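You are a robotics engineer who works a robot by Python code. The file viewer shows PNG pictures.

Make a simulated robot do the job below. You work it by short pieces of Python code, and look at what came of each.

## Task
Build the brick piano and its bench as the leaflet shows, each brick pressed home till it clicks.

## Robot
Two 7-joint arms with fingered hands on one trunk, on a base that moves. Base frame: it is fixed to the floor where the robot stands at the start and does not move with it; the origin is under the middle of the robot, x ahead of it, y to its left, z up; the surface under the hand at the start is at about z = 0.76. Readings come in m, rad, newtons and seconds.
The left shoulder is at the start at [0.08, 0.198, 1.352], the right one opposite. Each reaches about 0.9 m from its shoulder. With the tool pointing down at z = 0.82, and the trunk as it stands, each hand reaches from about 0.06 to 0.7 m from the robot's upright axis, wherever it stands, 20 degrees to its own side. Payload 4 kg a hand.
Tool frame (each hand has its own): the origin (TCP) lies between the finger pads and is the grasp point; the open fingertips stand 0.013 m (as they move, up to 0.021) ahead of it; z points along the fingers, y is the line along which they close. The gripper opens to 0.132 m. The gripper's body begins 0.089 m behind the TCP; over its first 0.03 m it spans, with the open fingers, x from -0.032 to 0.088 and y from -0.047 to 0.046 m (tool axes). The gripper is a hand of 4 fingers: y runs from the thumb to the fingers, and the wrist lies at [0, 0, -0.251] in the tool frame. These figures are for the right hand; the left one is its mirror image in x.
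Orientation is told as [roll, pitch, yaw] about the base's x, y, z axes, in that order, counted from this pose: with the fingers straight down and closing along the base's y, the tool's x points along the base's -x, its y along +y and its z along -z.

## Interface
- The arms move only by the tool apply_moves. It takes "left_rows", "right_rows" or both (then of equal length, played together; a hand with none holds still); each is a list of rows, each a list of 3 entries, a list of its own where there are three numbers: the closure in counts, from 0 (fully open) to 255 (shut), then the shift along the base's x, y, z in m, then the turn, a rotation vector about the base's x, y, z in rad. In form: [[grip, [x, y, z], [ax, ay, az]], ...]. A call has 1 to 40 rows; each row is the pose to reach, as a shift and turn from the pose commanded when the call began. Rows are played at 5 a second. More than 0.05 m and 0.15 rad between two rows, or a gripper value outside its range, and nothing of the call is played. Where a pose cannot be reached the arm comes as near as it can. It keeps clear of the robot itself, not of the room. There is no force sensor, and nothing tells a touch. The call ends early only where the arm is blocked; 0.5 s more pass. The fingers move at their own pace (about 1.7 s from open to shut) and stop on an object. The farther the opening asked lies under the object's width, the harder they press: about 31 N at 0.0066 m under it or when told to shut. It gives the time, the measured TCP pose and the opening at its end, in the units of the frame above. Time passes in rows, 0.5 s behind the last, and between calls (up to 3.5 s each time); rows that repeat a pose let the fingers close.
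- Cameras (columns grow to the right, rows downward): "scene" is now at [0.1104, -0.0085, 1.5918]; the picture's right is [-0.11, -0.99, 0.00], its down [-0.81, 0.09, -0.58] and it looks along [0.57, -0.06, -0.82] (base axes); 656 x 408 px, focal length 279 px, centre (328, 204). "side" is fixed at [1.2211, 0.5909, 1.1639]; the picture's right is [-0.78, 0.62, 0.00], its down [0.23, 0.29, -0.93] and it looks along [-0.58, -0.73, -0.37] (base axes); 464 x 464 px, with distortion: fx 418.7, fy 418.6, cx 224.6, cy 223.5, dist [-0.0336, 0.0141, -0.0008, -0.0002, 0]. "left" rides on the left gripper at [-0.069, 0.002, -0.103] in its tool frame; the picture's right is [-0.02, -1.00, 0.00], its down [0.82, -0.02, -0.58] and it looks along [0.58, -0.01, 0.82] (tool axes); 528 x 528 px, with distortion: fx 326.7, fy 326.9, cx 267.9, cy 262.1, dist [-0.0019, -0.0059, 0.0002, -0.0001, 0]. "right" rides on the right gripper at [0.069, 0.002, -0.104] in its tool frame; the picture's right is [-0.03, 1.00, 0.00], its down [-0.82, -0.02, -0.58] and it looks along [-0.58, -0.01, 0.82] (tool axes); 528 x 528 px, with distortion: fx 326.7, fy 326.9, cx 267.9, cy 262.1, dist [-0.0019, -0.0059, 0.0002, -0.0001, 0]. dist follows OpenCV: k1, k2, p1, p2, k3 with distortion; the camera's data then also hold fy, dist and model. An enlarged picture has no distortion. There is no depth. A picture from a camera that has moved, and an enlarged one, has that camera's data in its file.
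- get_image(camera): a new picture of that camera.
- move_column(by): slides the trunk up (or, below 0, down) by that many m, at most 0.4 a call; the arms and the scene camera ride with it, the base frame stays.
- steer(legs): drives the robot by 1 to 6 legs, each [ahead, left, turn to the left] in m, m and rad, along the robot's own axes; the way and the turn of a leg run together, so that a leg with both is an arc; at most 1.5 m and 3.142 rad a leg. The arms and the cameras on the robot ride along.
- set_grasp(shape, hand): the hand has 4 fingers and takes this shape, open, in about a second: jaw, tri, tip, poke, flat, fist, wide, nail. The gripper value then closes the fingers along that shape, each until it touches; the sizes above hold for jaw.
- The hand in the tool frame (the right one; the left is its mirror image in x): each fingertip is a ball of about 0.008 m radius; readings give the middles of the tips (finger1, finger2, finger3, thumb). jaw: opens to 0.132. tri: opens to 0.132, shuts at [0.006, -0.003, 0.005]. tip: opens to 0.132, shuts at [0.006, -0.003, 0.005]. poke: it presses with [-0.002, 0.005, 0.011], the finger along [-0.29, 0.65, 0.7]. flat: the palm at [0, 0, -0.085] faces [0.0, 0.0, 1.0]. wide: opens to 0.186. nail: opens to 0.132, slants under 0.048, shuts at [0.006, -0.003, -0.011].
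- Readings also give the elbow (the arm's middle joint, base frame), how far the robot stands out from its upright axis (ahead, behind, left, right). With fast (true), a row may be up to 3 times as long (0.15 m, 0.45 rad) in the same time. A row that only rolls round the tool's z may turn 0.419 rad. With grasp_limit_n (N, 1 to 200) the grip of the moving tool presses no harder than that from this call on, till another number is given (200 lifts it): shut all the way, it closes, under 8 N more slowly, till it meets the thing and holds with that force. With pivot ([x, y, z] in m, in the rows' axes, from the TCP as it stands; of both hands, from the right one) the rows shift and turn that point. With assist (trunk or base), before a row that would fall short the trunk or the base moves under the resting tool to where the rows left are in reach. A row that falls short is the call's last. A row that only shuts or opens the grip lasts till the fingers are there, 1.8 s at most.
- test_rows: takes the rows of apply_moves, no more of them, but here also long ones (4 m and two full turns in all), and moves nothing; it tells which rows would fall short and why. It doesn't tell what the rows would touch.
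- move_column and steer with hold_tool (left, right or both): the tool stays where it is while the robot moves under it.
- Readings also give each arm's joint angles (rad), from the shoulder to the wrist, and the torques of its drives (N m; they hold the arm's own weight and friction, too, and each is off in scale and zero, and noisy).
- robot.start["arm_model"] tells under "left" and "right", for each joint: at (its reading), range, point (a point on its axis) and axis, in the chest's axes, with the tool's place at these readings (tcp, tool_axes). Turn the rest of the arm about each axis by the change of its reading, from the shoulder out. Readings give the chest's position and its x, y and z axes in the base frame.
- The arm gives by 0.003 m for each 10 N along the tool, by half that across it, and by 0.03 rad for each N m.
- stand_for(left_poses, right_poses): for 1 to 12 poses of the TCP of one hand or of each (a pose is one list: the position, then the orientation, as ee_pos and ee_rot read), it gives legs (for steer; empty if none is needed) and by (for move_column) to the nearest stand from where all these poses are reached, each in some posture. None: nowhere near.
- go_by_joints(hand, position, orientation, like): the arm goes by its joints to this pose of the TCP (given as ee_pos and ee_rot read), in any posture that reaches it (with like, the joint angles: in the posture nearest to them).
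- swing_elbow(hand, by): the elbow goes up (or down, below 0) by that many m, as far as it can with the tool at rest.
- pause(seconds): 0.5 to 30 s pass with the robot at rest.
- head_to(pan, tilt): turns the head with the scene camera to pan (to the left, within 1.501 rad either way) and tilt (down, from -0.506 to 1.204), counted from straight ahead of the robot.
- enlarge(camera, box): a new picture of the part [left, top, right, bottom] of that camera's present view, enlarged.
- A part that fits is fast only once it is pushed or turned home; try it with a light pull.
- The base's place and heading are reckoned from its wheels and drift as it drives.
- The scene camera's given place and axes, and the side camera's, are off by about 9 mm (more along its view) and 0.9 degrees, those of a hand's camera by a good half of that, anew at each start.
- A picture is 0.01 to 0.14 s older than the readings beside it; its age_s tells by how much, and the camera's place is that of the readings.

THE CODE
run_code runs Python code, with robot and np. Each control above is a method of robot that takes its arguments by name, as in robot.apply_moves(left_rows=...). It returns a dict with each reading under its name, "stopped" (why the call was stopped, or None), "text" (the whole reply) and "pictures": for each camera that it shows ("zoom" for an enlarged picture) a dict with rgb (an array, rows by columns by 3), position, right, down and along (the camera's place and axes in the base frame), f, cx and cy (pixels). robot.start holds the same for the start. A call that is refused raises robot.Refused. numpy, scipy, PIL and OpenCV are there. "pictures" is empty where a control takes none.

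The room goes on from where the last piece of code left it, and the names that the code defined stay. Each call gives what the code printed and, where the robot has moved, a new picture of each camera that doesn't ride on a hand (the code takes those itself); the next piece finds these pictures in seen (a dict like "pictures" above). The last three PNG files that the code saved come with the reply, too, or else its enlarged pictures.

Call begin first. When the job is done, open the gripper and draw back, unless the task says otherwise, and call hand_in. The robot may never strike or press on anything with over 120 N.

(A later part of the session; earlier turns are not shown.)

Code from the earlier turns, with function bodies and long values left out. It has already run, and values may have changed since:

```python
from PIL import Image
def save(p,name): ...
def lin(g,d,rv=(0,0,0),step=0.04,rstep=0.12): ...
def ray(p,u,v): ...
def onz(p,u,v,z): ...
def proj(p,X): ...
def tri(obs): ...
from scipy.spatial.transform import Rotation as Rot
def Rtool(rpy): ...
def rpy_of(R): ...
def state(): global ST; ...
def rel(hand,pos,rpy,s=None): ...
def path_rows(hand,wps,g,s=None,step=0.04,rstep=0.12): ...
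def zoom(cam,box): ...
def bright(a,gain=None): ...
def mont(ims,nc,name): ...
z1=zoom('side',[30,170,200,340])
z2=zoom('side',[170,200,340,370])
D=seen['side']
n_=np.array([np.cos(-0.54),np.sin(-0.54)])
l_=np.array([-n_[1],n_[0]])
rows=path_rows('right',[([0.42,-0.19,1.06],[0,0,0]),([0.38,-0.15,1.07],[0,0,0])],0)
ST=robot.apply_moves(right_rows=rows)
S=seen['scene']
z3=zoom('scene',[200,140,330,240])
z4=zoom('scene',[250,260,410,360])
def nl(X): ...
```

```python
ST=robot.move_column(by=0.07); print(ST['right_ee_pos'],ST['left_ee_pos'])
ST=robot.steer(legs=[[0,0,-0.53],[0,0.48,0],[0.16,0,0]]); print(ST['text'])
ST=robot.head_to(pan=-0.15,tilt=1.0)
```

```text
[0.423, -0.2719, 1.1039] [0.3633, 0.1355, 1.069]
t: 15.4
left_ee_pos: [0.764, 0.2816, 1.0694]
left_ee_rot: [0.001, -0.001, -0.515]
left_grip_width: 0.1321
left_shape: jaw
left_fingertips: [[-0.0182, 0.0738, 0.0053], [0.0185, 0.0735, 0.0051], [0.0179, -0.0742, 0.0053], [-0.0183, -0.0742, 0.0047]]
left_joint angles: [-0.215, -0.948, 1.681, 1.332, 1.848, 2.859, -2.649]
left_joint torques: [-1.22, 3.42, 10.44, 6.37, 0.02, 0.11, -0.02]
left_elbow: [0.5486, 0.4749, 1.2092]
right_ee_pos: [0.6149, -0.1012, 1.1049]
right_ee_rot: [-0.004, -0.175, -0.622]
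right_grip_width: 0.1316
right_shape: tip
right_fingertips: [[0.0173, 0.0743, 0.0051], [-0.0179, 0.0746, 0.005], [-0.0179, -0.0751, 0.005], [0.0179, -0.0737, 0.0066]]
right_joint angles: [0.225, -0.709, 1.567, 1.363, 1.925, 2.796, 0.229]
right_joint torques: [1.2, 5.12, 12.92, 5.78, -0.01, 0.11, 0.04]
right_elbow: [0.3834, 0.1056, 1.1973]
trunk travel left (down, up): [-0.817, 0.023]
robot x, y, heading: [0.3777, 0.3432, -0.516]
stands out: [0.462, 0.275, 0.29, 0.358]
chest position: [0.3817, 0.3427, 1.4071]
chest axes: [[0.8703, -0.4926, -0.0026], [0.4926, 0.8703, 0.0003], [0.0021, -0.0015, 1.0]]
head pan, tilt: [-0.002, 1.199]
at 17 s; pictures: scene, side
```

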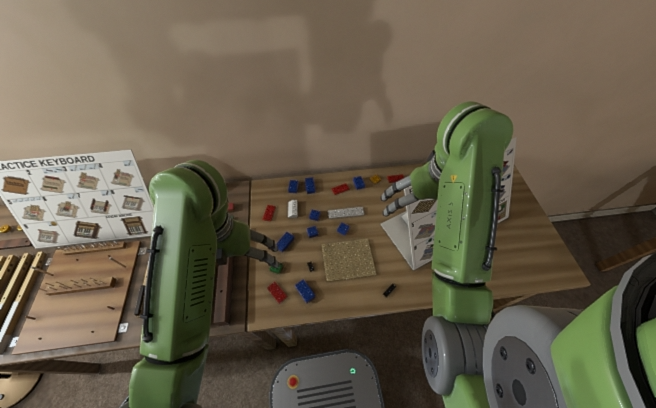

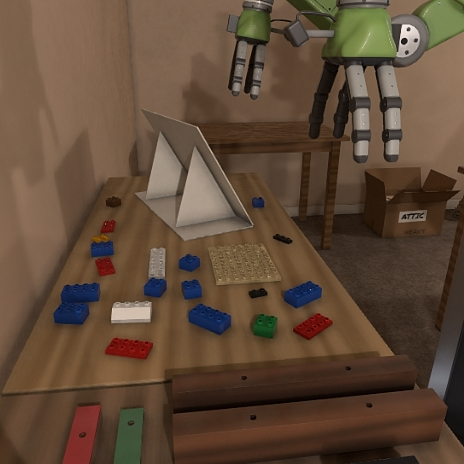

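```python
H=-0.516
G={'right':0,'left':0}
def brief(s,hand='right'):
    print(hand,'pos',s[hand+'_ee_pos'],'rot',s[hand+'_ee_rot'],'w',s[hand+'_grip_width'],'stopped',s['stopped'])
    for ln in s['text'].split('\n'):
        if any(k in ln for k in('out of reach','blocked','back','short')): print('  !',ln)
def go(hand,wps,g=None,step=0.04,rstep=0.12,quiet=False,force=False,**kw):
    global ST
    if g is not None: G[hand]=g
    rows=path_rows(hand,wps,G[hand],step=step,rstep=rstep)
    t=robot.test_rows(**{hand+'_rows':rows})['text']
    if 'every row' not in t and not force:
        raise RuntimeError(t)
    ST=robot.apply_moves(**{hand+'_rows':rows},**kw)
    if not quiet or ST['stopped']: brief(ST,hand)
    return ST
def W(n,l,z): return np.array([*(n*n_+l*l_),z])
def grip(hand,g,**kw):
    global ST
    G[hand]=g
    ST=robot.apply_moves(**{hand+'_rows':[[g,[0,0,0],[0,0,0]]]},**kw); return ST
def pic(cam): return robot.get_image(camera=cam)['pictures'][cam]
go('right',[(W(0.585,0.32,1.06),[0,-0.1,H]),(W(0.585,0.368,0.93),[0,0,H])])
p=pic('right'); save(p,'c.png'); print(ST['text'])
```

```text
right pos [0.6921, 0.0109, 0.9284] rot [-0.001, 0.0, -0.512] w 0.1316 stopped None
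t: 18.9
left_ee_pos: [0.7627, 0.2812, 1.0692]
left_ee_rot: [0.0, -0.005, -0.516]
left_grip_width: 0.1321
left_shape: jaw
left_fingertips: [[-0.0182, 0.0738, 0.0053], [0.0185, 0.0735, 0.0051], [0.0179, -0.0742, 0.0053], [-0.0183, -0.0742, 0.0047]]
left_joint angles: [-0.216, -0.942, 1.67, 1.335, 1.85, 2.855, -2.646]
left_joint torques: [-0.7, 3.81, 9.92, 6.42, 0.04, 0.02, -0.03]
left_elbow: [0.546, 0.4745, 1.2082]
right_ee_pos: [0.6921, 0.0109, 0.9284]
right_ee_rot: [-0.001, 0.0, -0.512]
right_grip_width: 0.1316
right_shape: tip
right_fingertips: [[0.0173, 0.0743, 0.0051], [-0.0179, 0.0746, 0.005], [-0.0179, -0.0751, 0.005], [0.0179, -0.0737, 0.0066]]
right_joint angles: [-0.175, -0.401, 0.981, 1.262, 2.276, 2.332, 0.88]
right_joint torques: [0.91, 7.45, 12.24, 5.85, -0.03, 0.13, 0.07]
right_elbow: [0.4021, 0.1141, 1.1327]
right joints allow a turn about the tool's z of: [2.269, -4.014]
trunk travel left (down, up): [-0.817, 0.023]
robot x, y, heading: [0.3776, 0.3433, -0.516]
stands out: [0.497, 0.275, 0.291, 0.276]
chest position: [0.3802, 0.3429, 1.4076]
chest axes: [[0.8703, -0.4926, -0.0014], [0.4926, 0.8703, -0.0001], [0.0013, -0.0006, 1.0]]
head pan, tilt: [-0.152, 1.0]
at 19 s; pictures: scene, side, c.png
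```

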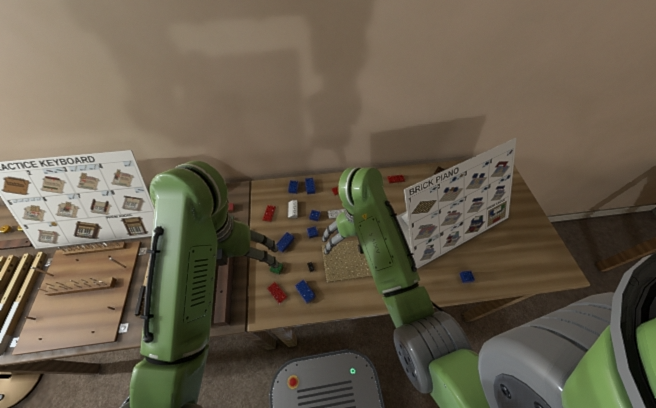

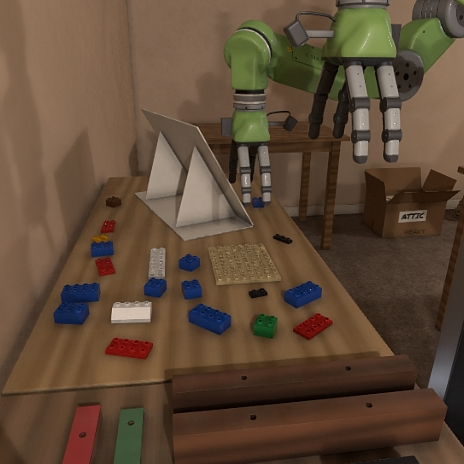

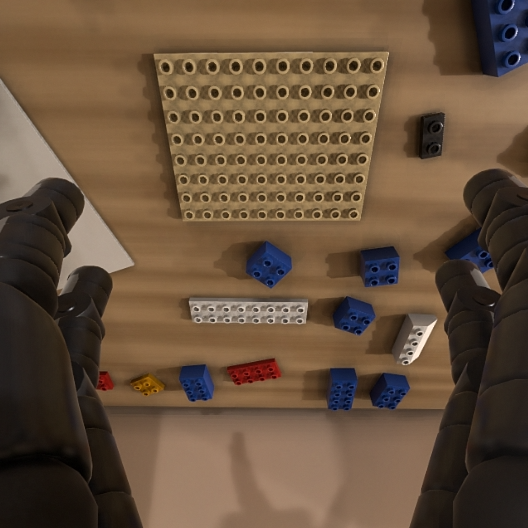

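```python
ims=[];ims2=[]
for shape in ['tip','tri','nail','jaw']:
    ST=robot.set_grasp(shape=shape,hand='right')
    for g in [0,100,150,170,190,210,230,255]:
        grip('right',g)
        print(shape,g,ST['right_grip_width'],ST['right_fingertips'])
        if g==190:
            ims.append(bright(pic('right')['rgb'])[::-1,::-1]); ims2.append(bright(zoom('side',[200,125,300,225])['rgb']))
    grip('right',0)
mont(ims,2,'a.png');mont(ims2,2,'b.png')
```

```text
tip 0 0.1316 [[0.0173, 0.0743, 0.0051], [-0.0179, 0.0746, 0.005], [-0.0179, -0.0751, 0.005], [0.0179, -0.0737, 0.0066]]
tip 100 0.0811 [[0.018, 0.0465, 0.0056], [-0.0178, 0.0466, 0.0047], [-0.0179, -0.047, 0.005], [0.0172, -0.0497, 0.0063]]
tip 150 0.0527 [[0.0182, 0.0337, 0.0048], [-0.0186, 0.0347, 0.0048], [-0.0179, -0.0338, 0.0044], [0.0182, -0.0356, 0.0057]]
tip 170 0.0362 [[0.0183, 0.0197, 0.0035], [-0.0189, 0.0208, 0.0031], [-0.0183, -0.0195, 0.0036], [0.0187, -0.0232, 0.0028]]
tip 190 0.0346 [[0.0174, 0.0241, 0.0051], [-0.0181, 0.0243, 0.0054], [-0.0178, -0.0238, 0.0054], [0.0178, -0.0244, 0.0053]]
tip 210 0.0222 [[0.0186, 0.0191, 0.0055], [-0.0177, 0.0188, 0.0055], [-0.0175, -0.0189, 0.0048], [0.0175, -0.0182, 0.0048]]
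tip 230 0.013 [[0.0185, 0.0107, 0.0041], [-0.0178, 0.0109, 0.0042], [-0.0185, -0.0114, 0.0041], [0.018, -0.0131, 0.0039]]
tip 255 0.0001 [[0.0177, 0.0054, 0.0042], [-0.0177, 0.0049, 0.0038], [-0.0181, -0.0049, 0.0038], [0.0184, -0.005, 0.0038]]
tri 0 0.1314 [[0.0176, 0.0748, 0.0049], [-0.0183, 0.0749, 0.0049], [-0.0181, -0.0739, 0.0055], [0.0184, -0.0741, 0.0047]]
tri 100 0.0793 [[0.0183, 0.0471, 0.0046], [-0.0178, 0.0489, 0.0069], [-0.0181, -0.0483, 0.0052], [0.0179, -0.0485, 0.0055]]
tri 150 0.0534 [[0.0179, 0.0337, 0.005], [-0.0182, 0.0341, 0.0055], [-0.0185, -0.033, 0.0046], [0.0171, -0.0358, 0.005]]
tri 170 0.0381 [[0.0172, 0.0244, 0.0039], [-0.0177, 0.0244, 0.0041], [-0.0181, -0.0243, 0.0041], [0.018, -0.0257, 0.004]]
tri 190 0.0322 [[0.0179, 0.0228, 0.0048], [-0.0183, 0.0231, 0.0047], [-0.0178, -0.0237, 0.0054], [0.0178, -0.0238, 0.0046]]
tri 210 0.0234 [[0.018, 0.019, 0.0051], [-0.0178, 0.0192, 0.0046], [-0.0181, -0.0185, 0.0046], [0.0185, -0.0179, 0.0044]]
tri 230 0.0127 [[0.018, 0.0143, 0.0048], [-0.0186, 0.0144, 0.0053], [-0.0182, -0.0139, 0.0054], [0.0178, -0.0142, 0.0054]]
tri 255 0.0 [[0.0177, 0.0056, 0.0051], [-0.0184, 0.0056, 0.005], [-0.0182, -0.0068, 0.0051], [0.0179, -0.0061, 0.0046]]
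nail 0 0.1312 [[0.0179, 0.0735, 0.0047], [-0.0179, 0.0723, 0.0049], [-0.0182, -0.0735, 0.0053], [0.018, -0.0744, 0.0048]]
nail 100 0.0799 [[0.018, 0.0471, 0.0057], [-0.0181, 0.048, 0.0066], [-0.0179, -0.0482, 0.0056], [0.0189, -0.0484, 0.0044]]
nail 150 0.053 [[0.0187, 0.0349, -0.0066], [-0.018, 0.035, -0.0065], [-0.0193, -0.0349, -0.0078], [0.0183, -0.0351, -0.0067]]
nail 170 0.0425 [[0.0178, 0.0303, -0.0111], [-0.0176, 0.0299, -0.0115], [-0.018, -0.0298, -0.0113], [0.0185, -0.0293, -0.0096]]
nail 190 0.0314 [[0.0176, 0.0224, -0.0122], [-0.0176, 0.0231, -0.0106], [-0.0184, -0.022, -0.0106], [0.0185, -0.0248, -0.0105]]
nail 210 0.0212 [[0.0175, 0.0192, -0.0112], [-0.0179, 0.0183, -0.0109], [-0.0186, -0.0184, -0.0109], [0.0189, -0.02, -0.0109]]
nail 230 0.0111 [[0.0178, 0.0131, -0.0115], [-0.0178, 0.0142, -0.0105], [-0.0183, -0.0142, -0.0106], [0.0182, -0.0152, -0.0111]]
nail 255 0.0 [[0.0183, 0.0045, -0.0126], [-0.0174, 0.0048, -0.0119], [-0.0188, -0.0054, -0.012], [0.0184, -0.0051, -0.0114]]
jaw 0 0.1317 [[0.0181, 0.0731, 0.0049], [-0.0176, 0.0738, 0.0058], [-0.0173, -0.0734, 0.0048], [0.0179, -0.0745, 0.0049]]
jaw 100 0.0795 [[0.0186, 0.0468, 0.0048], [-0.0178, 0.0472, 0.0055], [-0.0177, -0.048, 0.0047], [0.018, -0.0485, 0.0053]]
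jaw 150 0.0539 [[0.0181, 0.035, 0.0054], [-0.0182, 0.0351, 0.005], [-0.0181, -0.0351, 0.005], [0.0181, -0.0351, 0.0052]]
jaw 170 0.0388 [[0.0184, 0.0242, 0.0037], [-0.0185, 0.0235, 0.0037], [-0.0182, -0.0235, 0.0041], [0.0182, -0.025, 0.0038]]
jaw 190 0.0336 [[0.0182, 0.0244, 0.0045], [-0.0176, 0.0239, 0.0047], [-0.0188, -0.0235, 0.0046], [0.0187, -0.0245, 0.0054]]
jaw 210 0.0224 [[0.0173, 0.0146, 0.0026], [-0.0185, 0.0145, 0.0032], [-0.018, -0.0136, 0.0037], [0.0181, -0.0155, 0.0034]]
jaw 230 0.0112 [[0.0182, 0.0077, 0.0027], [-0.0184, 0.0091, 0.0027], [-0.0186, -0.0082, 0.003], [0.0186, -0.0096, 0.0026]]
jaw 255 0.0 [[0.018, 0.0052, 0.0054], [-0.018, 0.0052, 0.005], [-0.018, -0.005, 0.0053], [0.0181, -0.0041, 0.0048]]
at 61 s; pictures: scene, side, a.png, b.png
```

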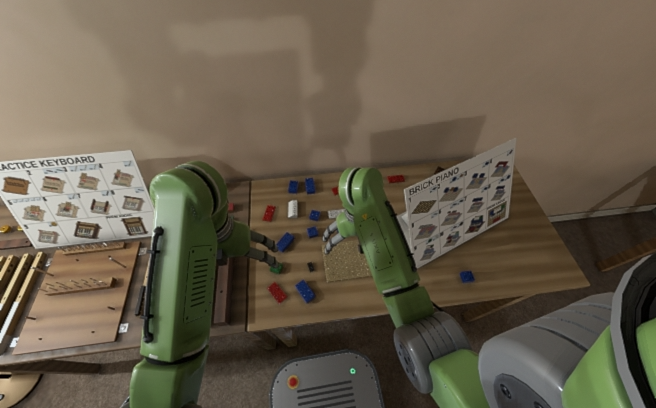

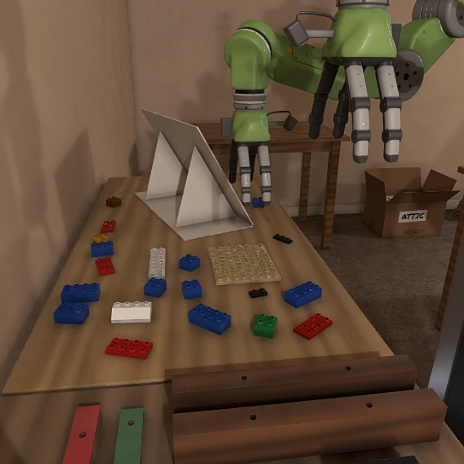

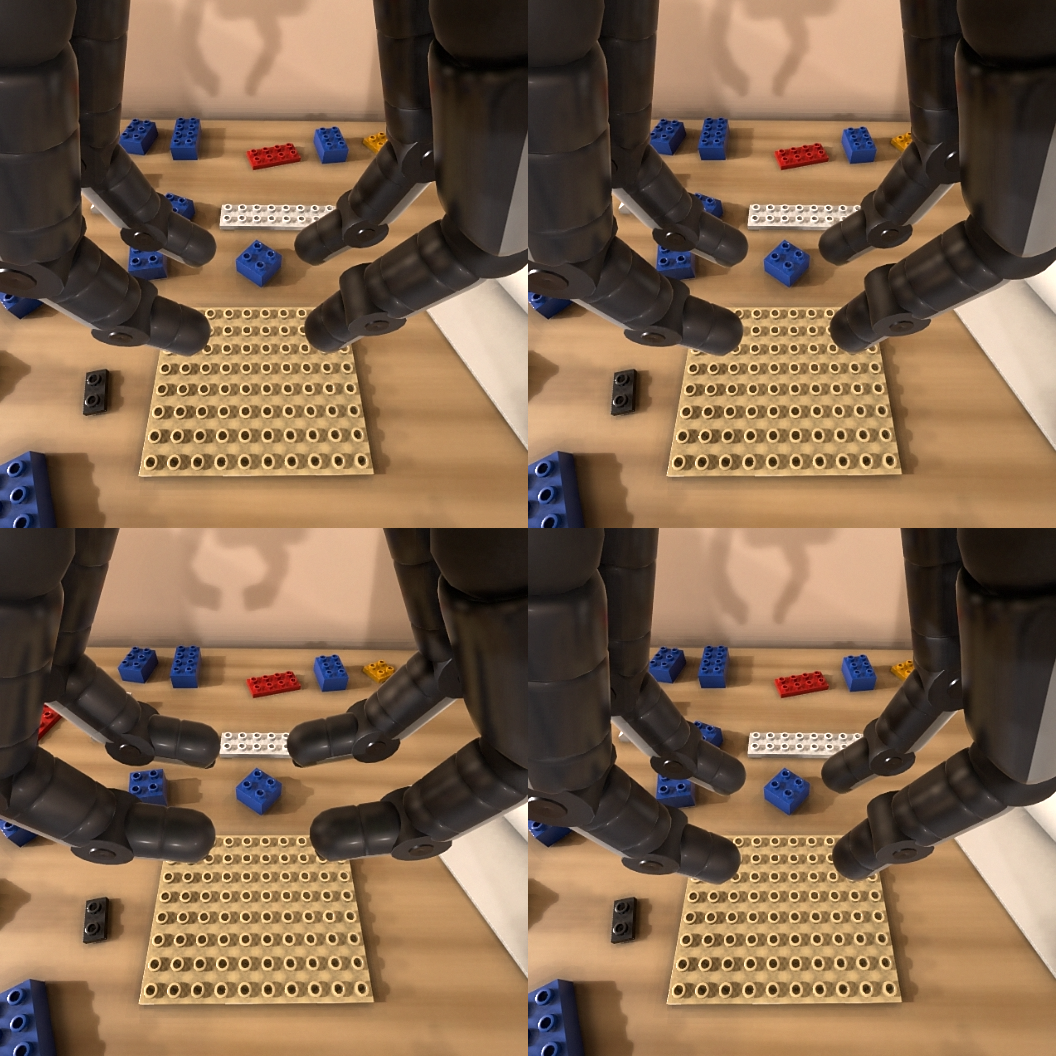

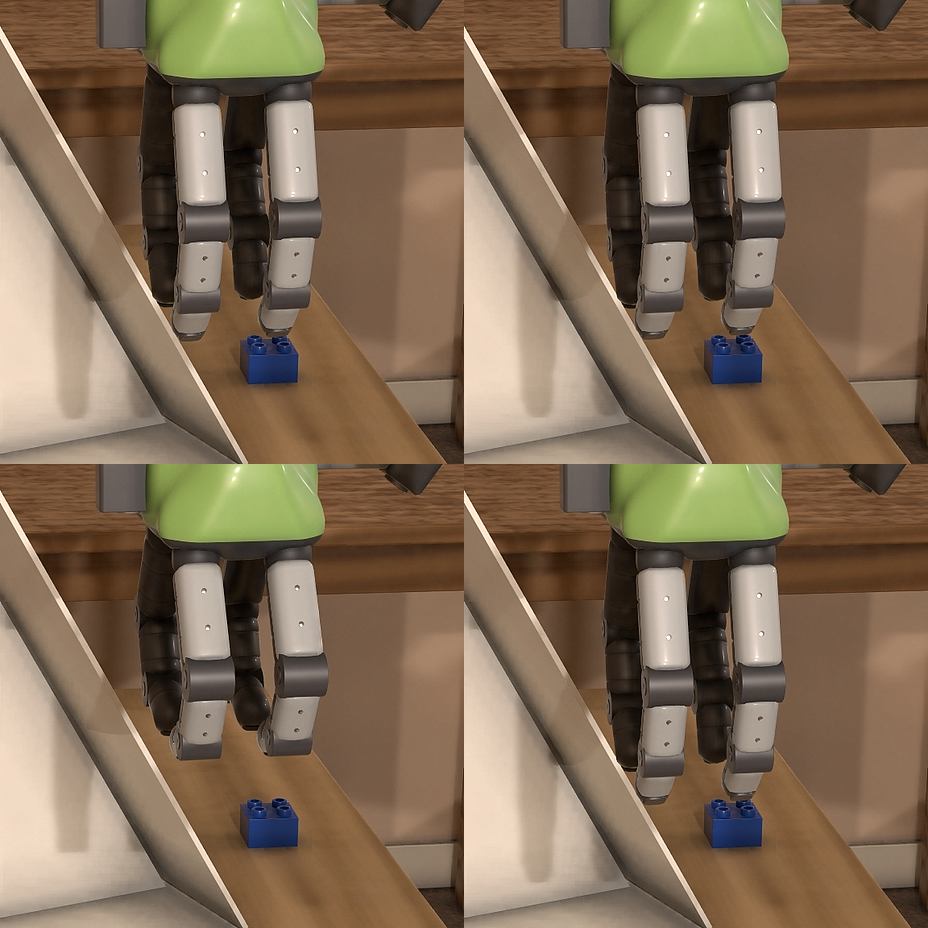

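```python
go('right',[(W(0.585,0.40,0.93),[0,0,0.83])])
ims=[];ims2=[]
for shape,gs in [('jaw',[130,190,225]),('nail',[170,190,225])]:
    ST=robot.set_grasp(shape=shape,hand='right')
    for g in gs:
        grip('right',g); print(shape,g,ST['t'],ST['right_grip_width'],ST['right_fingertips'])
        for k in range(2):
            state(); print('    ',ST['t'],ST['right_grip_width'],ST['right_fingertips'])
        uv=proj(seen['side'],ST['right_ee_pos'])[0]
        z=zoom('side',[uv[0]-42,uv[1]-60,uv[0]+42,uv[1]+24]); ims2.append(bright(z['rgb']))
    grip('right',0)
mont(ims2,3,'b.png'); print(z['f'],np.linalg.norm(z['position']-np.array(ST['right_ee_pos'])))
```

```text
right pos [0.7073, 0.0453, 0.9311] rot [0.004, 0.004, 0.826] w 0.1304 stopped None
jaw 130 66.3 0.0642 [[0.0178, 0.0404, 0.0056], [-0.0184, 0.0402, 0.0061], [-0.0181, -0.0397, 0.005], [0.018, -0.0409, 0.0055]]
     66.8 0.0646 [[0.0178, 0.0404, 0.0056], [-0.018, 0.0398, 0.0049], [-0.0181, -0.0397, 0.005], [0.0179, -0.0393, 0.0042]]
     67.3 0.0646 [[0.0178, 0.0404, 0.0056], [-0.018, 0.0398, 0.0049], [-0.0181, -0.0397, 0.005], [0.0179, -0.0393, 0.0042]]
jaw 190 68.5 0.0337 [[0.0188, 0.0228, 0.005], [-0.0174, 0.0239, 0.0051], [-0.0171, -0.0229, 0.005], [0.0181, -0.0248, 0.0043]]
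     69.0 0.034 [[0.0182, 0.0244, 0.0048], [-0.0174, 0.0252, 0.0055], [-0.0175, -0.0235, 0.0055], [0.018, -0.0252, 0.0054]]
     69.5 0.034 [[0.0182, 0.0244, 0.0048], [-0.0174, 0.0252, 0.0055], [-0.0175, -0.0235, 0.0055], [0.018, -0.0252, 0.0054]]
jaw 225 70.8 0.0139 [[0.0176, 0.0108, 0.0037], [-0.0189, 0.0123, 0.0043], [-0.0175, -0.0106, 0.0036], [0.0182, -0.013, 0.0041]]
     71.3 0.0158 [[0.0179, 0.0162, 0.0043], [-0.0187, 0.0167, 0.0048], [-0.0174, -0.0161, 0.0047], [0.0172, -0.0158, 0.0049]]
     71.8 0.0158 [[0.0179, 0.0162, 0.0043], [-0.0187, 0.0167, 0.0048], [-0.0174, -0.0161, 0.0047], [0.0172, -0.0158, 0.0049]]
nail 170 76.8 0.0351 [[0.0177, 0.0192, -0.0152], [-0.0189, 0.0185, -0.0154], [-0.018, -0.0191, -0.0156], [0.0185, -0.0251, -0.0097]]
     77.4 0.0421 [[0.0177, 0.0299, -0.0112], [-0.0181, 0.0297, -0.0113], [-0.0181, -0.0302, -0.0109], [0.0177, -0.0298, -0.011]]
     77.9 0.0424 [[0.0177, 0.0299, -0.0112], [-0.0181, 0.0297, -0.0113], [-0.0181, -0.0302, -0.0109], [0.0177, -0.0298, -0.011]]
nail 190 79.0 0.0331 [[0.0184, 0.024, -0.0113], [-0.018, 0.0253, -0.0107], [-0.0183, -0.0242, -0.0111], [0.0177, -0.0252, -0.0108]]
     79.5 0.0332 [[0.0177, 0.0251, -0.0116], [-0.018, 0.0253, -0.0107], [-0.0183, -0.0252, -0.011], [0.0177, -0.0252, -0.0108]]
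     80.0 0.0332 [[0.0177, 0.0251, -0.0116], [-0.018, 0.0253, -0.0107], [-0.0183, -0.0252, -0.011], [0.0177, -0.0252, -0.0108]]
nail 225 81.3 0.0155 [[0.0178, 0.0146, -0.0104], [-0.0178, 0.0147, -0.0117], [-0.0172, -0.0146, -0.0109], [0.0184, -0.016, -0.011]]
     81.8 0.0149 [[0.0178, 0.0146, -0.0104], [-0.0177, 0.0159, -0.0116], [-0.0172, -0.0146, -0.0109], [0.0184, -0.016, -0.011]]
     82.3 0.0149 [[0.0178, 0.0146, -0.0104], [-0.0177, 0.0159, -0.0116], [-0.0172, -0.0146, -0.0109], [0.0184, -0.016, -0.011]]
2307.7 0.7848344921064568
at 84 s; pictures: scene, side, b.png
```

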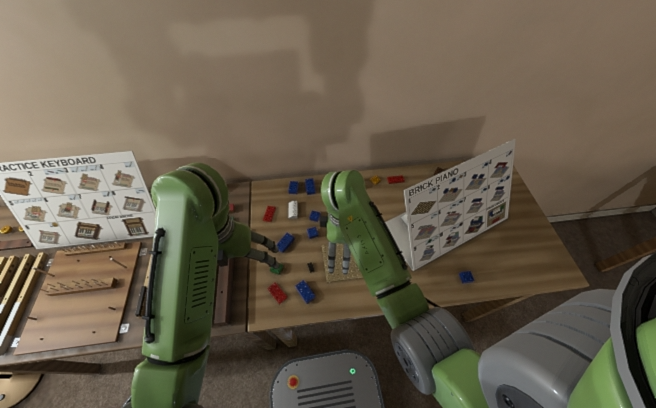

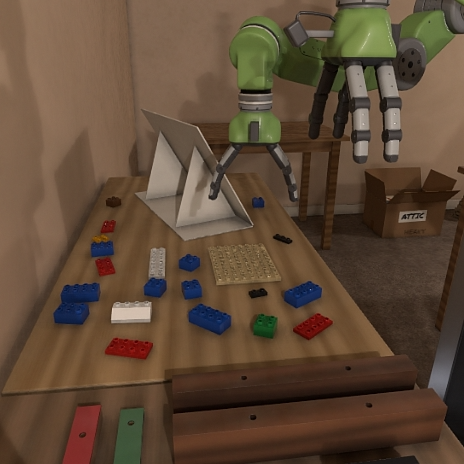

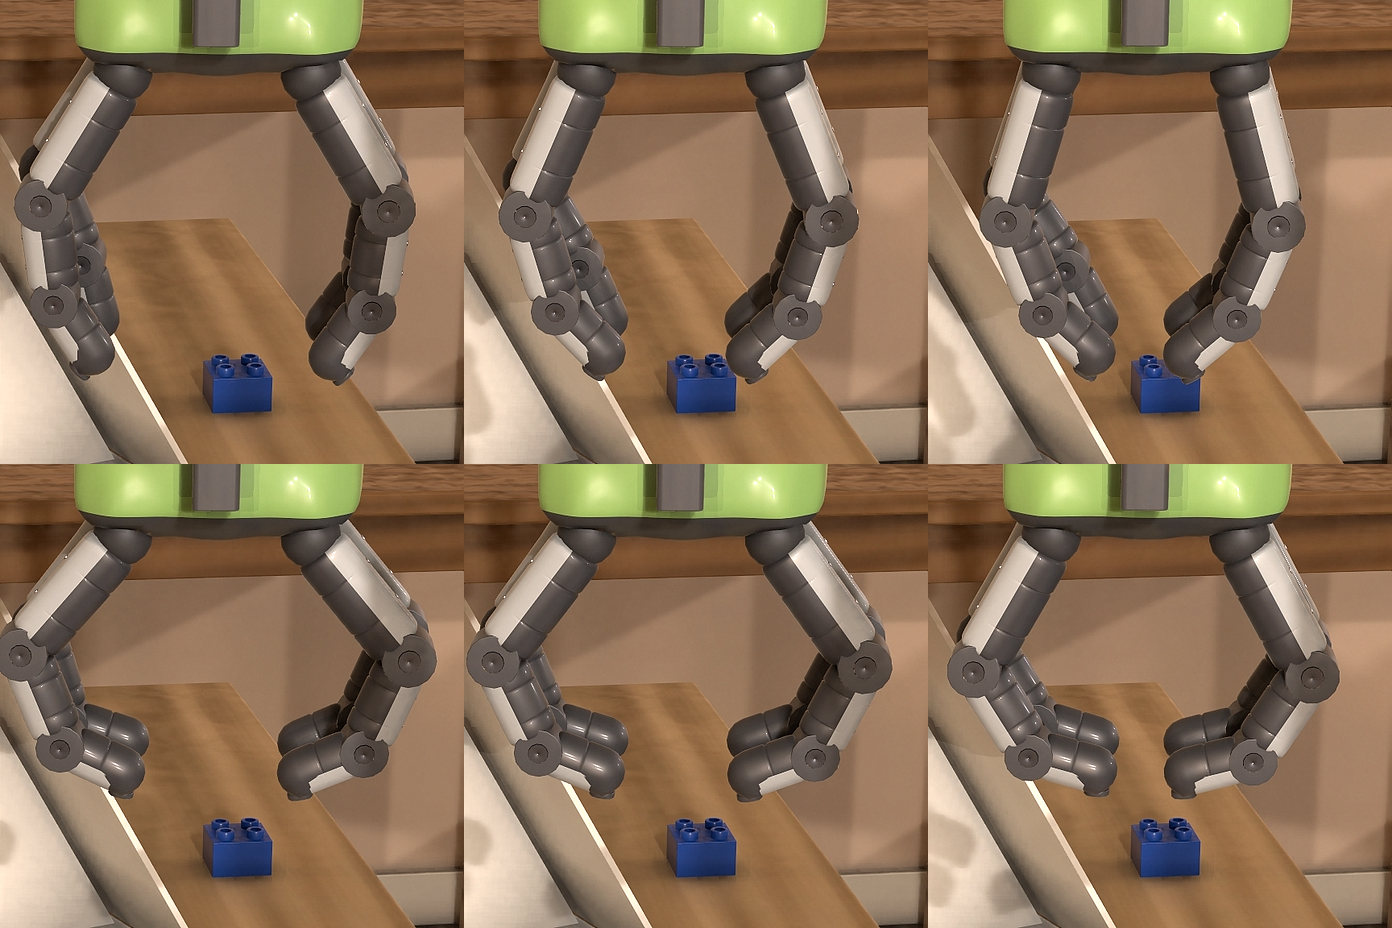

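```python
ST=robot.set_grasp(shape='jaw',hand='right'); G['right']=0
CAL=[]
def snap(hand='right',box=None):
    r=robot.get_image(camera=hand) if box is None else robot.enlarge(camera=hand,box=[int(b) for b in box])
    p=r['pictures'][hand if box is None else 'zoom']
    p=dict(p); p['ee']=(np.array(ST[hand+'_ee_pos']),np.array(ST[hand+'_ee_rot'])); return p
bpc=W(0.60,0.368,0.77)
def view_pose(target,yaw,h,back=None,pitch=0):
    # TCP so that the camera axis meets target; h = TCP height over target
    R=Rtool([0,pitch,yaw]); cam=R@np.array([0.069,0.002,-0.104]); al=R@np.array([-0.58,-0.01,0.82])
    t=(h+cam[2])/-al[2]
    pos=np.array(target)-al*t-cam
    if back is not None: pos=pos+back*np.array([np.cos(yaw),np.sin(yaw),0])
    return pos,[0,pitch,yaw]
for yaw,h,b in [(0.83,0.07,0.03),(0.2,0.07,0.03),(H,0.07,0.03),(H,0.04,0.0),(H,0.11,0.03),(H-0.7,0.07,0.03),(H-1.4,0.07,0.04)]:
    pos,rpy=view_pose(bpc,yaw,h,b)
    go('right',[(pos,rpy)]); state()
    CAL.append(snap()); 
    if yaw==H and h==0.04: z=snap(box=[200,200,330,330]); save(z,'c.png')
mont([bright(p['rgb']) for p in CAL],3,'a.png')
```

```text
right pos [0.6871, -0.0111, 0.8409] rot [0.004, -0.004, 0.833] w 0.1319 stopped None
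right pos [0.6809, 0.0028, 0.84] rot [-0.001, 0.0, 0.204] w 0.1319 stopped None
right pos [0.6817, 0.0187, 0.8404] rot [-0.004, -0.003, -0.516] w 0.1319 stopped None
right pos [0.6761, 0.0223, 0.8112] rot [-0.004, 0.0, -0.515] w 0.1319 stopped None
right pos [0.6584, 0.035, 0.8778] rot [0.006, 0.001, -0.513] w 0.1319 stopped None
right pos [0.6942, 0.0299, 0.8398] rot [-0.003, 0.0, -1.217] w 0.1319 stopped None
right pos [0.7094, 0.0216, 0.8425] rot [-0.003, -0.002, -1.923] w 0.1319 stopped None
at 97 s; pictures: scene, side, c.png, a.png
```

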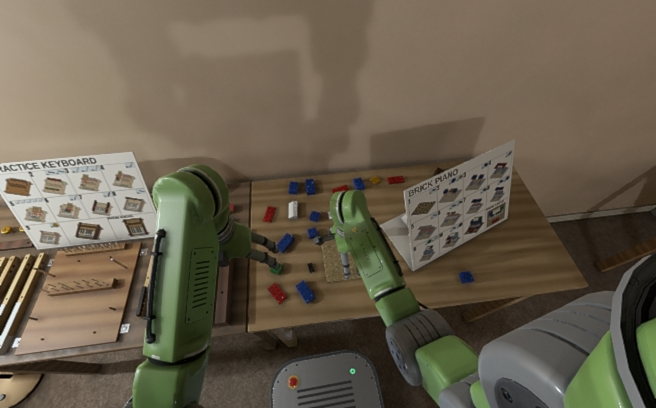

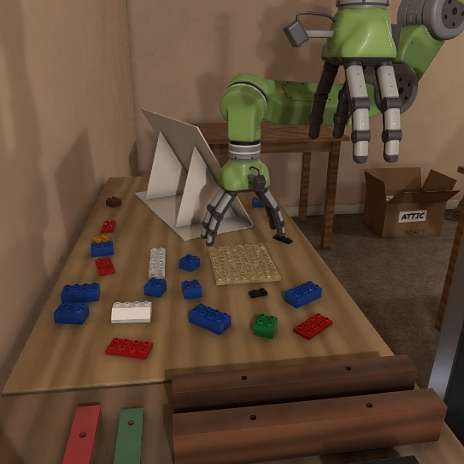

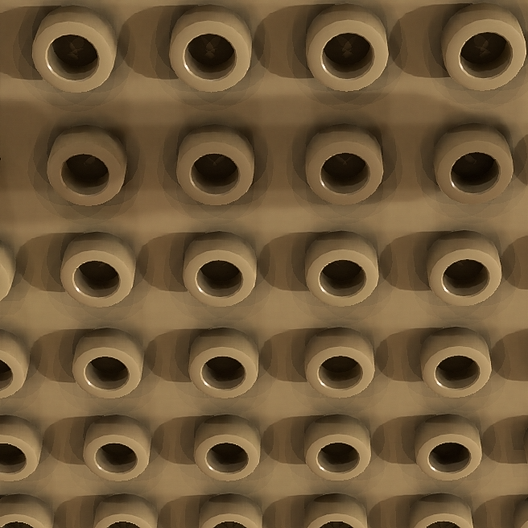

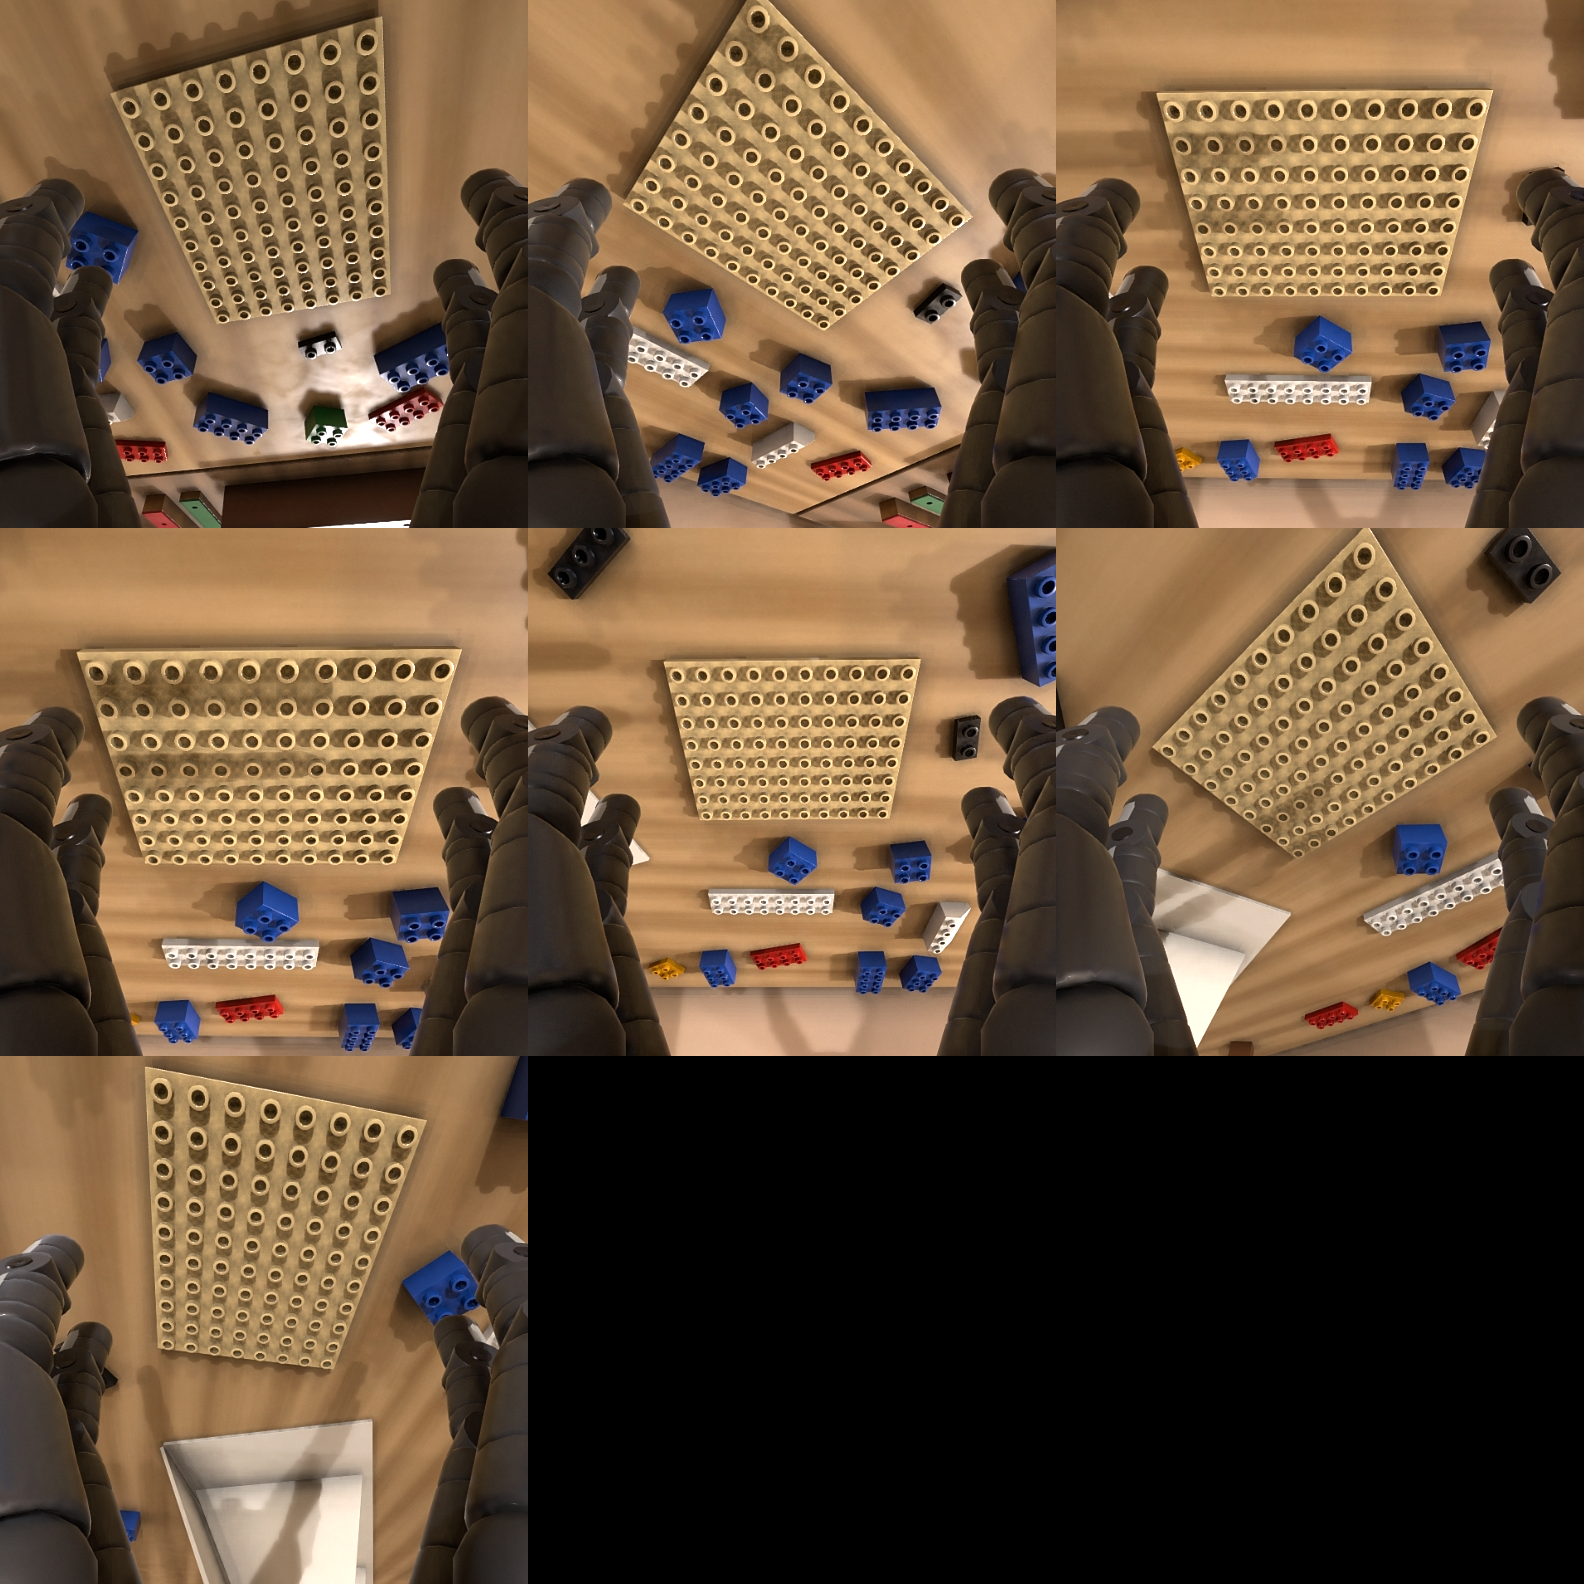

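```python
from scipy.optimize import least_squares
from scipy import ndimage as ndi
PITCH=0.016
def Tm(R,t):
    T=np.eye(4);T[:3,:3]=R;T[:3,3]=t;return T
def Tv(v): return Tm(Rot.from_rotvec(v[3:6]).as_matrix(),v[:3])
def camT(p):
    R=np.stack([p['right'],p['down'],p['along']],1); U,_,Vt=np.linalg.svd(R); return Tm(U@Vt,p['position'])
def app(T,X): return np.asarray(X)@T[:3,:3].T+T[:3,3]
inv=np.linalg.inv
def projc(p,Xc):
    a=Xc[...,0]/Xc[...,2];b=Xc[...,1]/Xc[...,2]
    d=p.get('dist',None)
    if d is not None:
        k1,k2,p1,p2,k3=d; r2=a*a+b*b; s=1+k1*r2+k2*r2*r2+k3*r2**3
        a,b=a*s+2*p1*a*b+p2*(r2+2*a*a), b*s+p1*(r2+2*b*b)+2*p2*a*b
    return np.stack([p['cx']+p['f']*a,p['cy']+p.get('fy',p['f'])*b],-1)
def samp(im,uv): return ndi.map_coordinates(im,[uv[...,1],uv[...,0]],order=1,mode='nearest')
def ring_centres(p,Tc,C,r=0.0029,rng=2.5):
    # Tc: object->camera ; C stud top centres; returns refined offsets (in object xy) and radius
    im=ndi.gaussian_filter(np.log(np.asarray(p['rgb'],float).mean(2)+8),0.6)
    th=np.linspace(0,2*np.pi,32,endpoint=False); dirs=np.stack([np.cos(th),np.sin(th),0*th],1)
    rs=np.linspace(r-0.0013,r+0.0013,27)
    out=[]
    for c in C:
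        c=c.copy()
        for it in range(3):
            X=c+dirs[:,None,:]*rs[None,:,None]
            v=samp(im,projc(p,app(Tc,X))); g=np.gradient(v,axis=1); g=ndi.gaussian_filter1d(g,1,axis=1)
            k=g.argmax(1); rr=rs[k]
            A=np.c_[dirs[:,:2],np.ones(32)]; w=np.ones(32)
            for _ in range(4):
                s=np.linalg.lstsq(A*w[:,None],rr*w,rcond=None)[0]; e=rr-A@s; w=1/np.sqrt(1+(e/0.00015)**2)
            c[:2]+=s[:2]
        out.append([*c,s[2],np.median(np.abs(e))])
    return np.array(out)
corn=[[(129,107),(368,42),(378,291),(222,318)],[(230,18),(429,220),(295,324),(110,204)],[(118,111),(421,108),(378,290),(163,291)],[(97,143),(443,142),(387,331),(152,332)],[(149,148),(381,145),(354,286),(178,288)],[(309,27),(426,211),(243,324),(111,221)],[(106,34),(352,80),(271,307),(111,289)]]
ex=np.array([-l_[0],-l_[1],0]); ey=np.array([n_[0],n_[1],0])
Tb0=Tm(np.stack([ex,ey,[0,0,1]],1),bpc)
GR=np.array([[(i-4.5)*PITCH,(j-3.5)*PITCH,0] for j in range(8) for i in range(10)])
C4=GR[[0,9,79,70]]
def pnp(p,X,uv,T0):
    f=lambda v:(projc(p,app(T0@Tv(v),X))-uv).ravel()
    s=least_squares(f,np.zeros(6),loss='soft_l1',f_scale=0.3,x_scale=[.001]*3+[.01]*3); return T0@Tv(s.x),f(s.x)
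OBS=[]
for p,cs in zip(CAL,corn):
    T0=inv(camT(p))@Tb0; pr=projc(p,app(T0,C4)); cs=np.array(cs,float)
    o=[np.argmin(np.linalg.norm(cs-q,axis=1)) for q in pr]
    T,e=pnp(p,C4,cs[o],T0)
    for it in range(2):
        rc=ring_centres(p,T,GR); uv=projc(p,app(T,rc[:,:3])); T,e=pnp(p,GR,uv,T)
    Tw=camT(p)@T
    print(o,'rms',e.std().round(3),'r',np.median(rc[:,3]).round(5),Tw[:3,3],Rot.from_matrix(Tb0[:3,:3].T@Tw[:3,:3]).as_rotvec())
    OBS.append((uv,T))
for p in CAL:
    Te=Tm(Rtool(p['ee'][1]),p['ee'][0]); X=inv(Te)@camT(p); print(X[:3,3],Rot.from_matrix(X[:3,:3]).as_rotvec())
```

```text
[np.int64(2), np.int64(1), np.int64(0), np.int64(3)] rms 0.082 r 0.00284 [0.6946 0.0064 0.7729] [-0.0013  0.0061  0.0107]
[np.int64(1), np.int64(0), np.int64(3), np.int64(2)] rms 0.08 r 0.00283 [0.6947 0.0088 0.7727] [0.0028 0.0043 0.0099]
[np.int64(1), np.int64(0), np.int64(3), np.int64(2)] rms 0.089 r 0.00281 [0.6969 0.0119 0.7742] [0.0043 0.0014 0.0107]
[np.int64(1), np.int64(0), np.int64(3), np.int64(2)] rms 0.084 r 0.00283 [0.697  0.0114 0.7738] [0.0045 0.0034 0.0111]
[np.int64(1), np.int64(0), np.int64(3), np.int64(2)] rms 0.076 r 0.00276 [0.6961 0.0129 0.7742] [0.005  0.0026 0.0087]
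[np.int64(0), np.int64(3), np.int64(2), np.int64(1)] rms 0.092 r 0.00281 [0.6996 0.0125 0.774 ] [ 0.0044 -0.0025  0.0071]
[np.int64(0), np.int64(3), np.int64(2), np.int64(1)] rms 2.059 r 0.00293 [0.6743 0.0181 0.7726] [-0.1157  0.0184 -0.0984]
[ 0.0693  0.0035 -0.1012] [-0.4784 -0.4896  1.5395]
[ 0.0707  0.0031 -0.1013] [-0.4778 -0.4887  1.5364]
[ 0.0701  0.0034 -0.1035] [-0.4781 -0.489   1.5394]
[ 0.0708  0.0026 -0.1012] [-0.4791 -0.4891  1.539 ]
[ 0.0706  0.0031 -0.1039] [-0.4782 -0.4871  1.5389]
[ 0.0703  0.0028 -0.104 ] [-0.4779 -0.4937  1.5423]
[ 0.0691  0.0017 -0.1019] [-0.4785 -0.4935  1.5387]
at 97 s; pictures: none, as the robot has not moved
```

```python
p=CAL[6]; T=inv(camT(p))@camT(CAL[5])@OBS[5][1]
print(projc(p,app(T,C4)))
cs=np.array([(106,34),(352,80),(271,307),(111,289)],float)
pr=projc(p,app(T,C4)); o=[np.argmin(np.linalg.norm(cs-q,axis=1)) for q in pr]; print(o)
for it in range(4):
    rc=ring_centres(p,T,GR); uv=projc(p,app(T,rc[:,:3])); T,e=pnp(p,GR,uv,T); print(e.std())
```

```text
[[152.8256  33.4029]
 [161.6816 288.0292]
 [321.8204 307.8919]
 [401.0799  80.4857]]
[np.int64(0), np.int64(3), np.int64(2), np.int64(1)]
1.1334646317204076
1.1349644286443317
1.0204478080927262
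0.9648230443286928
at 97 s; pictures: none, as the robot has not moved
```

```python
cs=np.array([(161,34),(167,289),(327,307),(408,80)],float)
T,e=pnp(p,C4,cs,inv(camT(p))@Tb0)
for it in range(2):
    rc=ring_centres(p,T,GR); uv=projc(p,app(T,rc[:,:3])); T,e=pnp(p,GR,uv,T); print(e.std())
OBS[6]=(uv,T)
def he(v,scale=True):
    Dl=Tv(v[:6]); Tb=Tb0@Tv(v[6:12]); s=v[12] if scale else 0
    res=[]
    for p,(uv,T) in zip(CAL,OBS):
        Ts=T.copy(); Ts[:3,3]*=1+s
        E=inv(Tb)@camT(p)@Dl@Ts
        res+=[*(E[:3,3]/0.0003),*(Rot.from_matrix(E[:3,:3]).as_rotvec()/0.001)]
    res+=list(v[:3]/0.006)+list(v[3:6]/0.01)
    return np.array(res)
for sc in (True,False):
    s=least_squares(he,np.zeros(13),args=(sc,)); print(s.x); print(he(s.x,sc)[:42].reshape(-1,6))
    J=s.jac; print(np.sqrt(np.diag(np.linalg.pinv(J.T@J))))
```

```text
0.1197392218808234
0.12598361606886804
[-0.001   0.0056 -0.001   0.0052 -0.0063  0.005   0.0018 -0.0045  0.0052 -0.0003 -0.0002  0.0019  0.0118]
[[-0.0383 -0.6499 -2.2461  0.1344  0.721   1.0259]
 [ 1.063   0.7549 -3.1274  0.7484 -0.6835  0.2478]
 [-0.6642  0.6908  2.1873 -0.5678 -0.6394  1.0445]
 [ 0.4566  2.5777  1.851  -0.3243  1.3871  1.4716]
 [-1.0935 -2.9376 -0.0779  0.0346  0.5164 -0.8544]
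 [ 0.4095 -0.3064  1.4477 -0.6563 -0.6473 -2.5834]
 [-0.1331 -0.1294 -0.0347  0.631  -0.6543 -0.352 ]]
[0.0007 0.0035 0.0048 0.0005 0.0041 0.0059 0.0002 0.0002 0.006  0.0005 0.0005 0.0072 0.0054]
[-0.001   0.007  -0.0011  0.0052 -0.0061  0.0047  0.0018 -0.0045  0.0082 -0.0004 -0.0002  0.0023  0.    ]
[[-0.1215 -0.3951 -2.2922  0.1337  0.716   1.0259]
 [ 0.9681  1.0092 -3.2039  0.746  -0.6853  0.2478]
 [-0.6945  0.8623  2.0964 -0.5697 -0.6389  1.0445]
 [ 0.43    2.4405  0.6107 -0.326   1.3874  1.4716]
 [-1.1467 -3.7672  1.3664  0.0361  0.5196 -0.8544]
 [ 0.3948 -0.1869  1.4294 -0.6551 -0.6456 -2.5834]
 [ 0.1698  0.0372 -0.0068  0.6349 -0.6532 -0.352 ]]
[0.0007 0.0034 0.0048 0.0005 0.0041 0.0059 0.0002 0.0002 0.0058 0.0005 0.0005 0.0072 0.    ]
at 97 s; pictures: none, as the robot has not moved
```

```python
Dl=Tv(s.x[:6]); Tb=Tb0@Tv(s.x[6:12])
def fit_base(p,T):
    for it in range(3):
        pr=projc(p,app(T,GR)); ok=(pr[:,0]>125)&(pr[:,0]<425)&(pr[:,1]>12)&(pr[:,1]<515)
        rc=ring_centres(p,T,GR[ok]); uv=projc(p,app(T,rc[:,:3])); T,e=pnp(p,GR[ok],uv,T)
    return uv,T,e.std(),ok.sum()
def view_pose2(target,rpy,dist):
    R=Rtool(rpy); cam=R@np.array([0.069,0.002,-0.104]); al=R@np.array([-0.52,-0.01,0.854])
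    return np.array(target)-al*dist-cam,rpy
for rpy,dist in [([0,0,H-0.5],0.23),([0,0.3,H],0.22),([0,0.55,H],0.22),([0,-0.3,H],0.26),([0.35,0,H],0.24),([0.35,0.3,H+0.4],0.24),([-0.3,0.1,H],0.23),([0,0,H+0.4],0.23),([0,0,H],0.23)]:
    pos,rpy=view_pose2(Tb[:3,3],rpy,dist)
    try: go('right',[(pos,rpy)])
    except RuntimeError as e: print('skip',str(e)[:100]); continue
    state(); p=snap(); uv,T,e,nn=fit_base(p,inv(camT(p)@Dl)@Tb); print(e,nn,(camT(p)@Dl@T)[:3,3])
    if e<0.2: CAL.append(p);OBS.append((uv,T))
z=snap(box=[200,200,330,330]); print({k:v for k,v in z.items() if k!='rgb'}); print({k:v for k,v in p.items() if k!='rgb'})
```

```text
right pos [0.6724, 0.0509, 0.8696] rot [-0.001, -0.001, -1.015] w 0.1319 stopped None
0.088120119919299 80 [0.6989 0.0079 0.7776]
right pos [0.6827, 0.017, 0.8711] rot [0.006, 0.308, -0.51] w 0.1319 stopped None
1.1782853299277092 80 [0.6985 0.0088 0.7805]
right pos [0.7044, 0.0068, 0.8751] rot [0.0, 0.545, -0.516] w 0.1319 stopped None
0.6786029089602348 80 [0.7001 0.0077 0.7787]
right pos [0.6123, 0.0569, 0.8727] rot [-0.004, -0.302, -0.516] w 0.1319 stopped None
0.9829435278670596 80 [0.7005 0.0069 0.7745]
right pos [0.6333, 0.0068, 0.8719] rot [0.36, 0.001, -0.515] w 0.1319 stopped None
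0.4842494868625983 80 [0.7004 0.0087 0.7756]
right pos [0.6714, -0.0237, 0.8862] rot [0.35, 0.304, -0.117] w 0.1319 stopped None
0.7810772153242412 80 [0.7014 0.0083 0.777 ]
right pos [0.6761, 0.0546, 0.8724] rot [-0.299, 0.097, -0.513] w 0.1319 stopped None
0.09756574338452882 80 [0.7004 0.0098 0.7788]
right pos [0.6482, 0.0125, 0.8694] rot [0.0, 0.001, -0.117] w 0.1319 stopped None
0.08578809664122374 80 [0.7002 0.0062 0.7778]
right pos [0.6566, 0.0327, 0.8711] rot [-0.002, -0.003, -0.517] w 0.1319 stopped None
0.09129251824150271 80 [0.699  0.0075 0.7781]
{'position': array([0.5956, 0.0703, 0.9737]), 'right': array([ 0.5167,  0.8562, -0.0016]), 'down': array([ 0.6983, -0.4203,  0.5794]), 'along': array([ 0.4954, -0.3005, -0.815 ]), 'f': 1326.2, 'cx': 275.7, 'cy': 252.1, 'age_s': 0.07, 'ee': (array([0.6567, 0.0326, 0.871 ]), array([-0.002, -0.003, -0.515]))}
{'position': array([0.5956, 0.0703, 0.9737]), 'right': array([ 0.5167,  0.8562, -0.0016]), 'down': array([ 0.6983, -0.4203,  0.5794]), 'along': array([ 0.4954, -0.3005, -0.815 ]), 'f': 326.7, 'cx': 267.9, 'cy': 262.1, 'fy': 326.9, 'dist': array([-0.0019, -0.0059,  0.0002, -0.0001,  0.    ]), 'model': 'radial', 'age_s': 0.07, 'ee': (array([0.6567, 0.0326, 0.871 ]), array([-0.002, -0.003, -0.515]))}
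at 117 s; pictures: scene, side, 206_zoom.png
```

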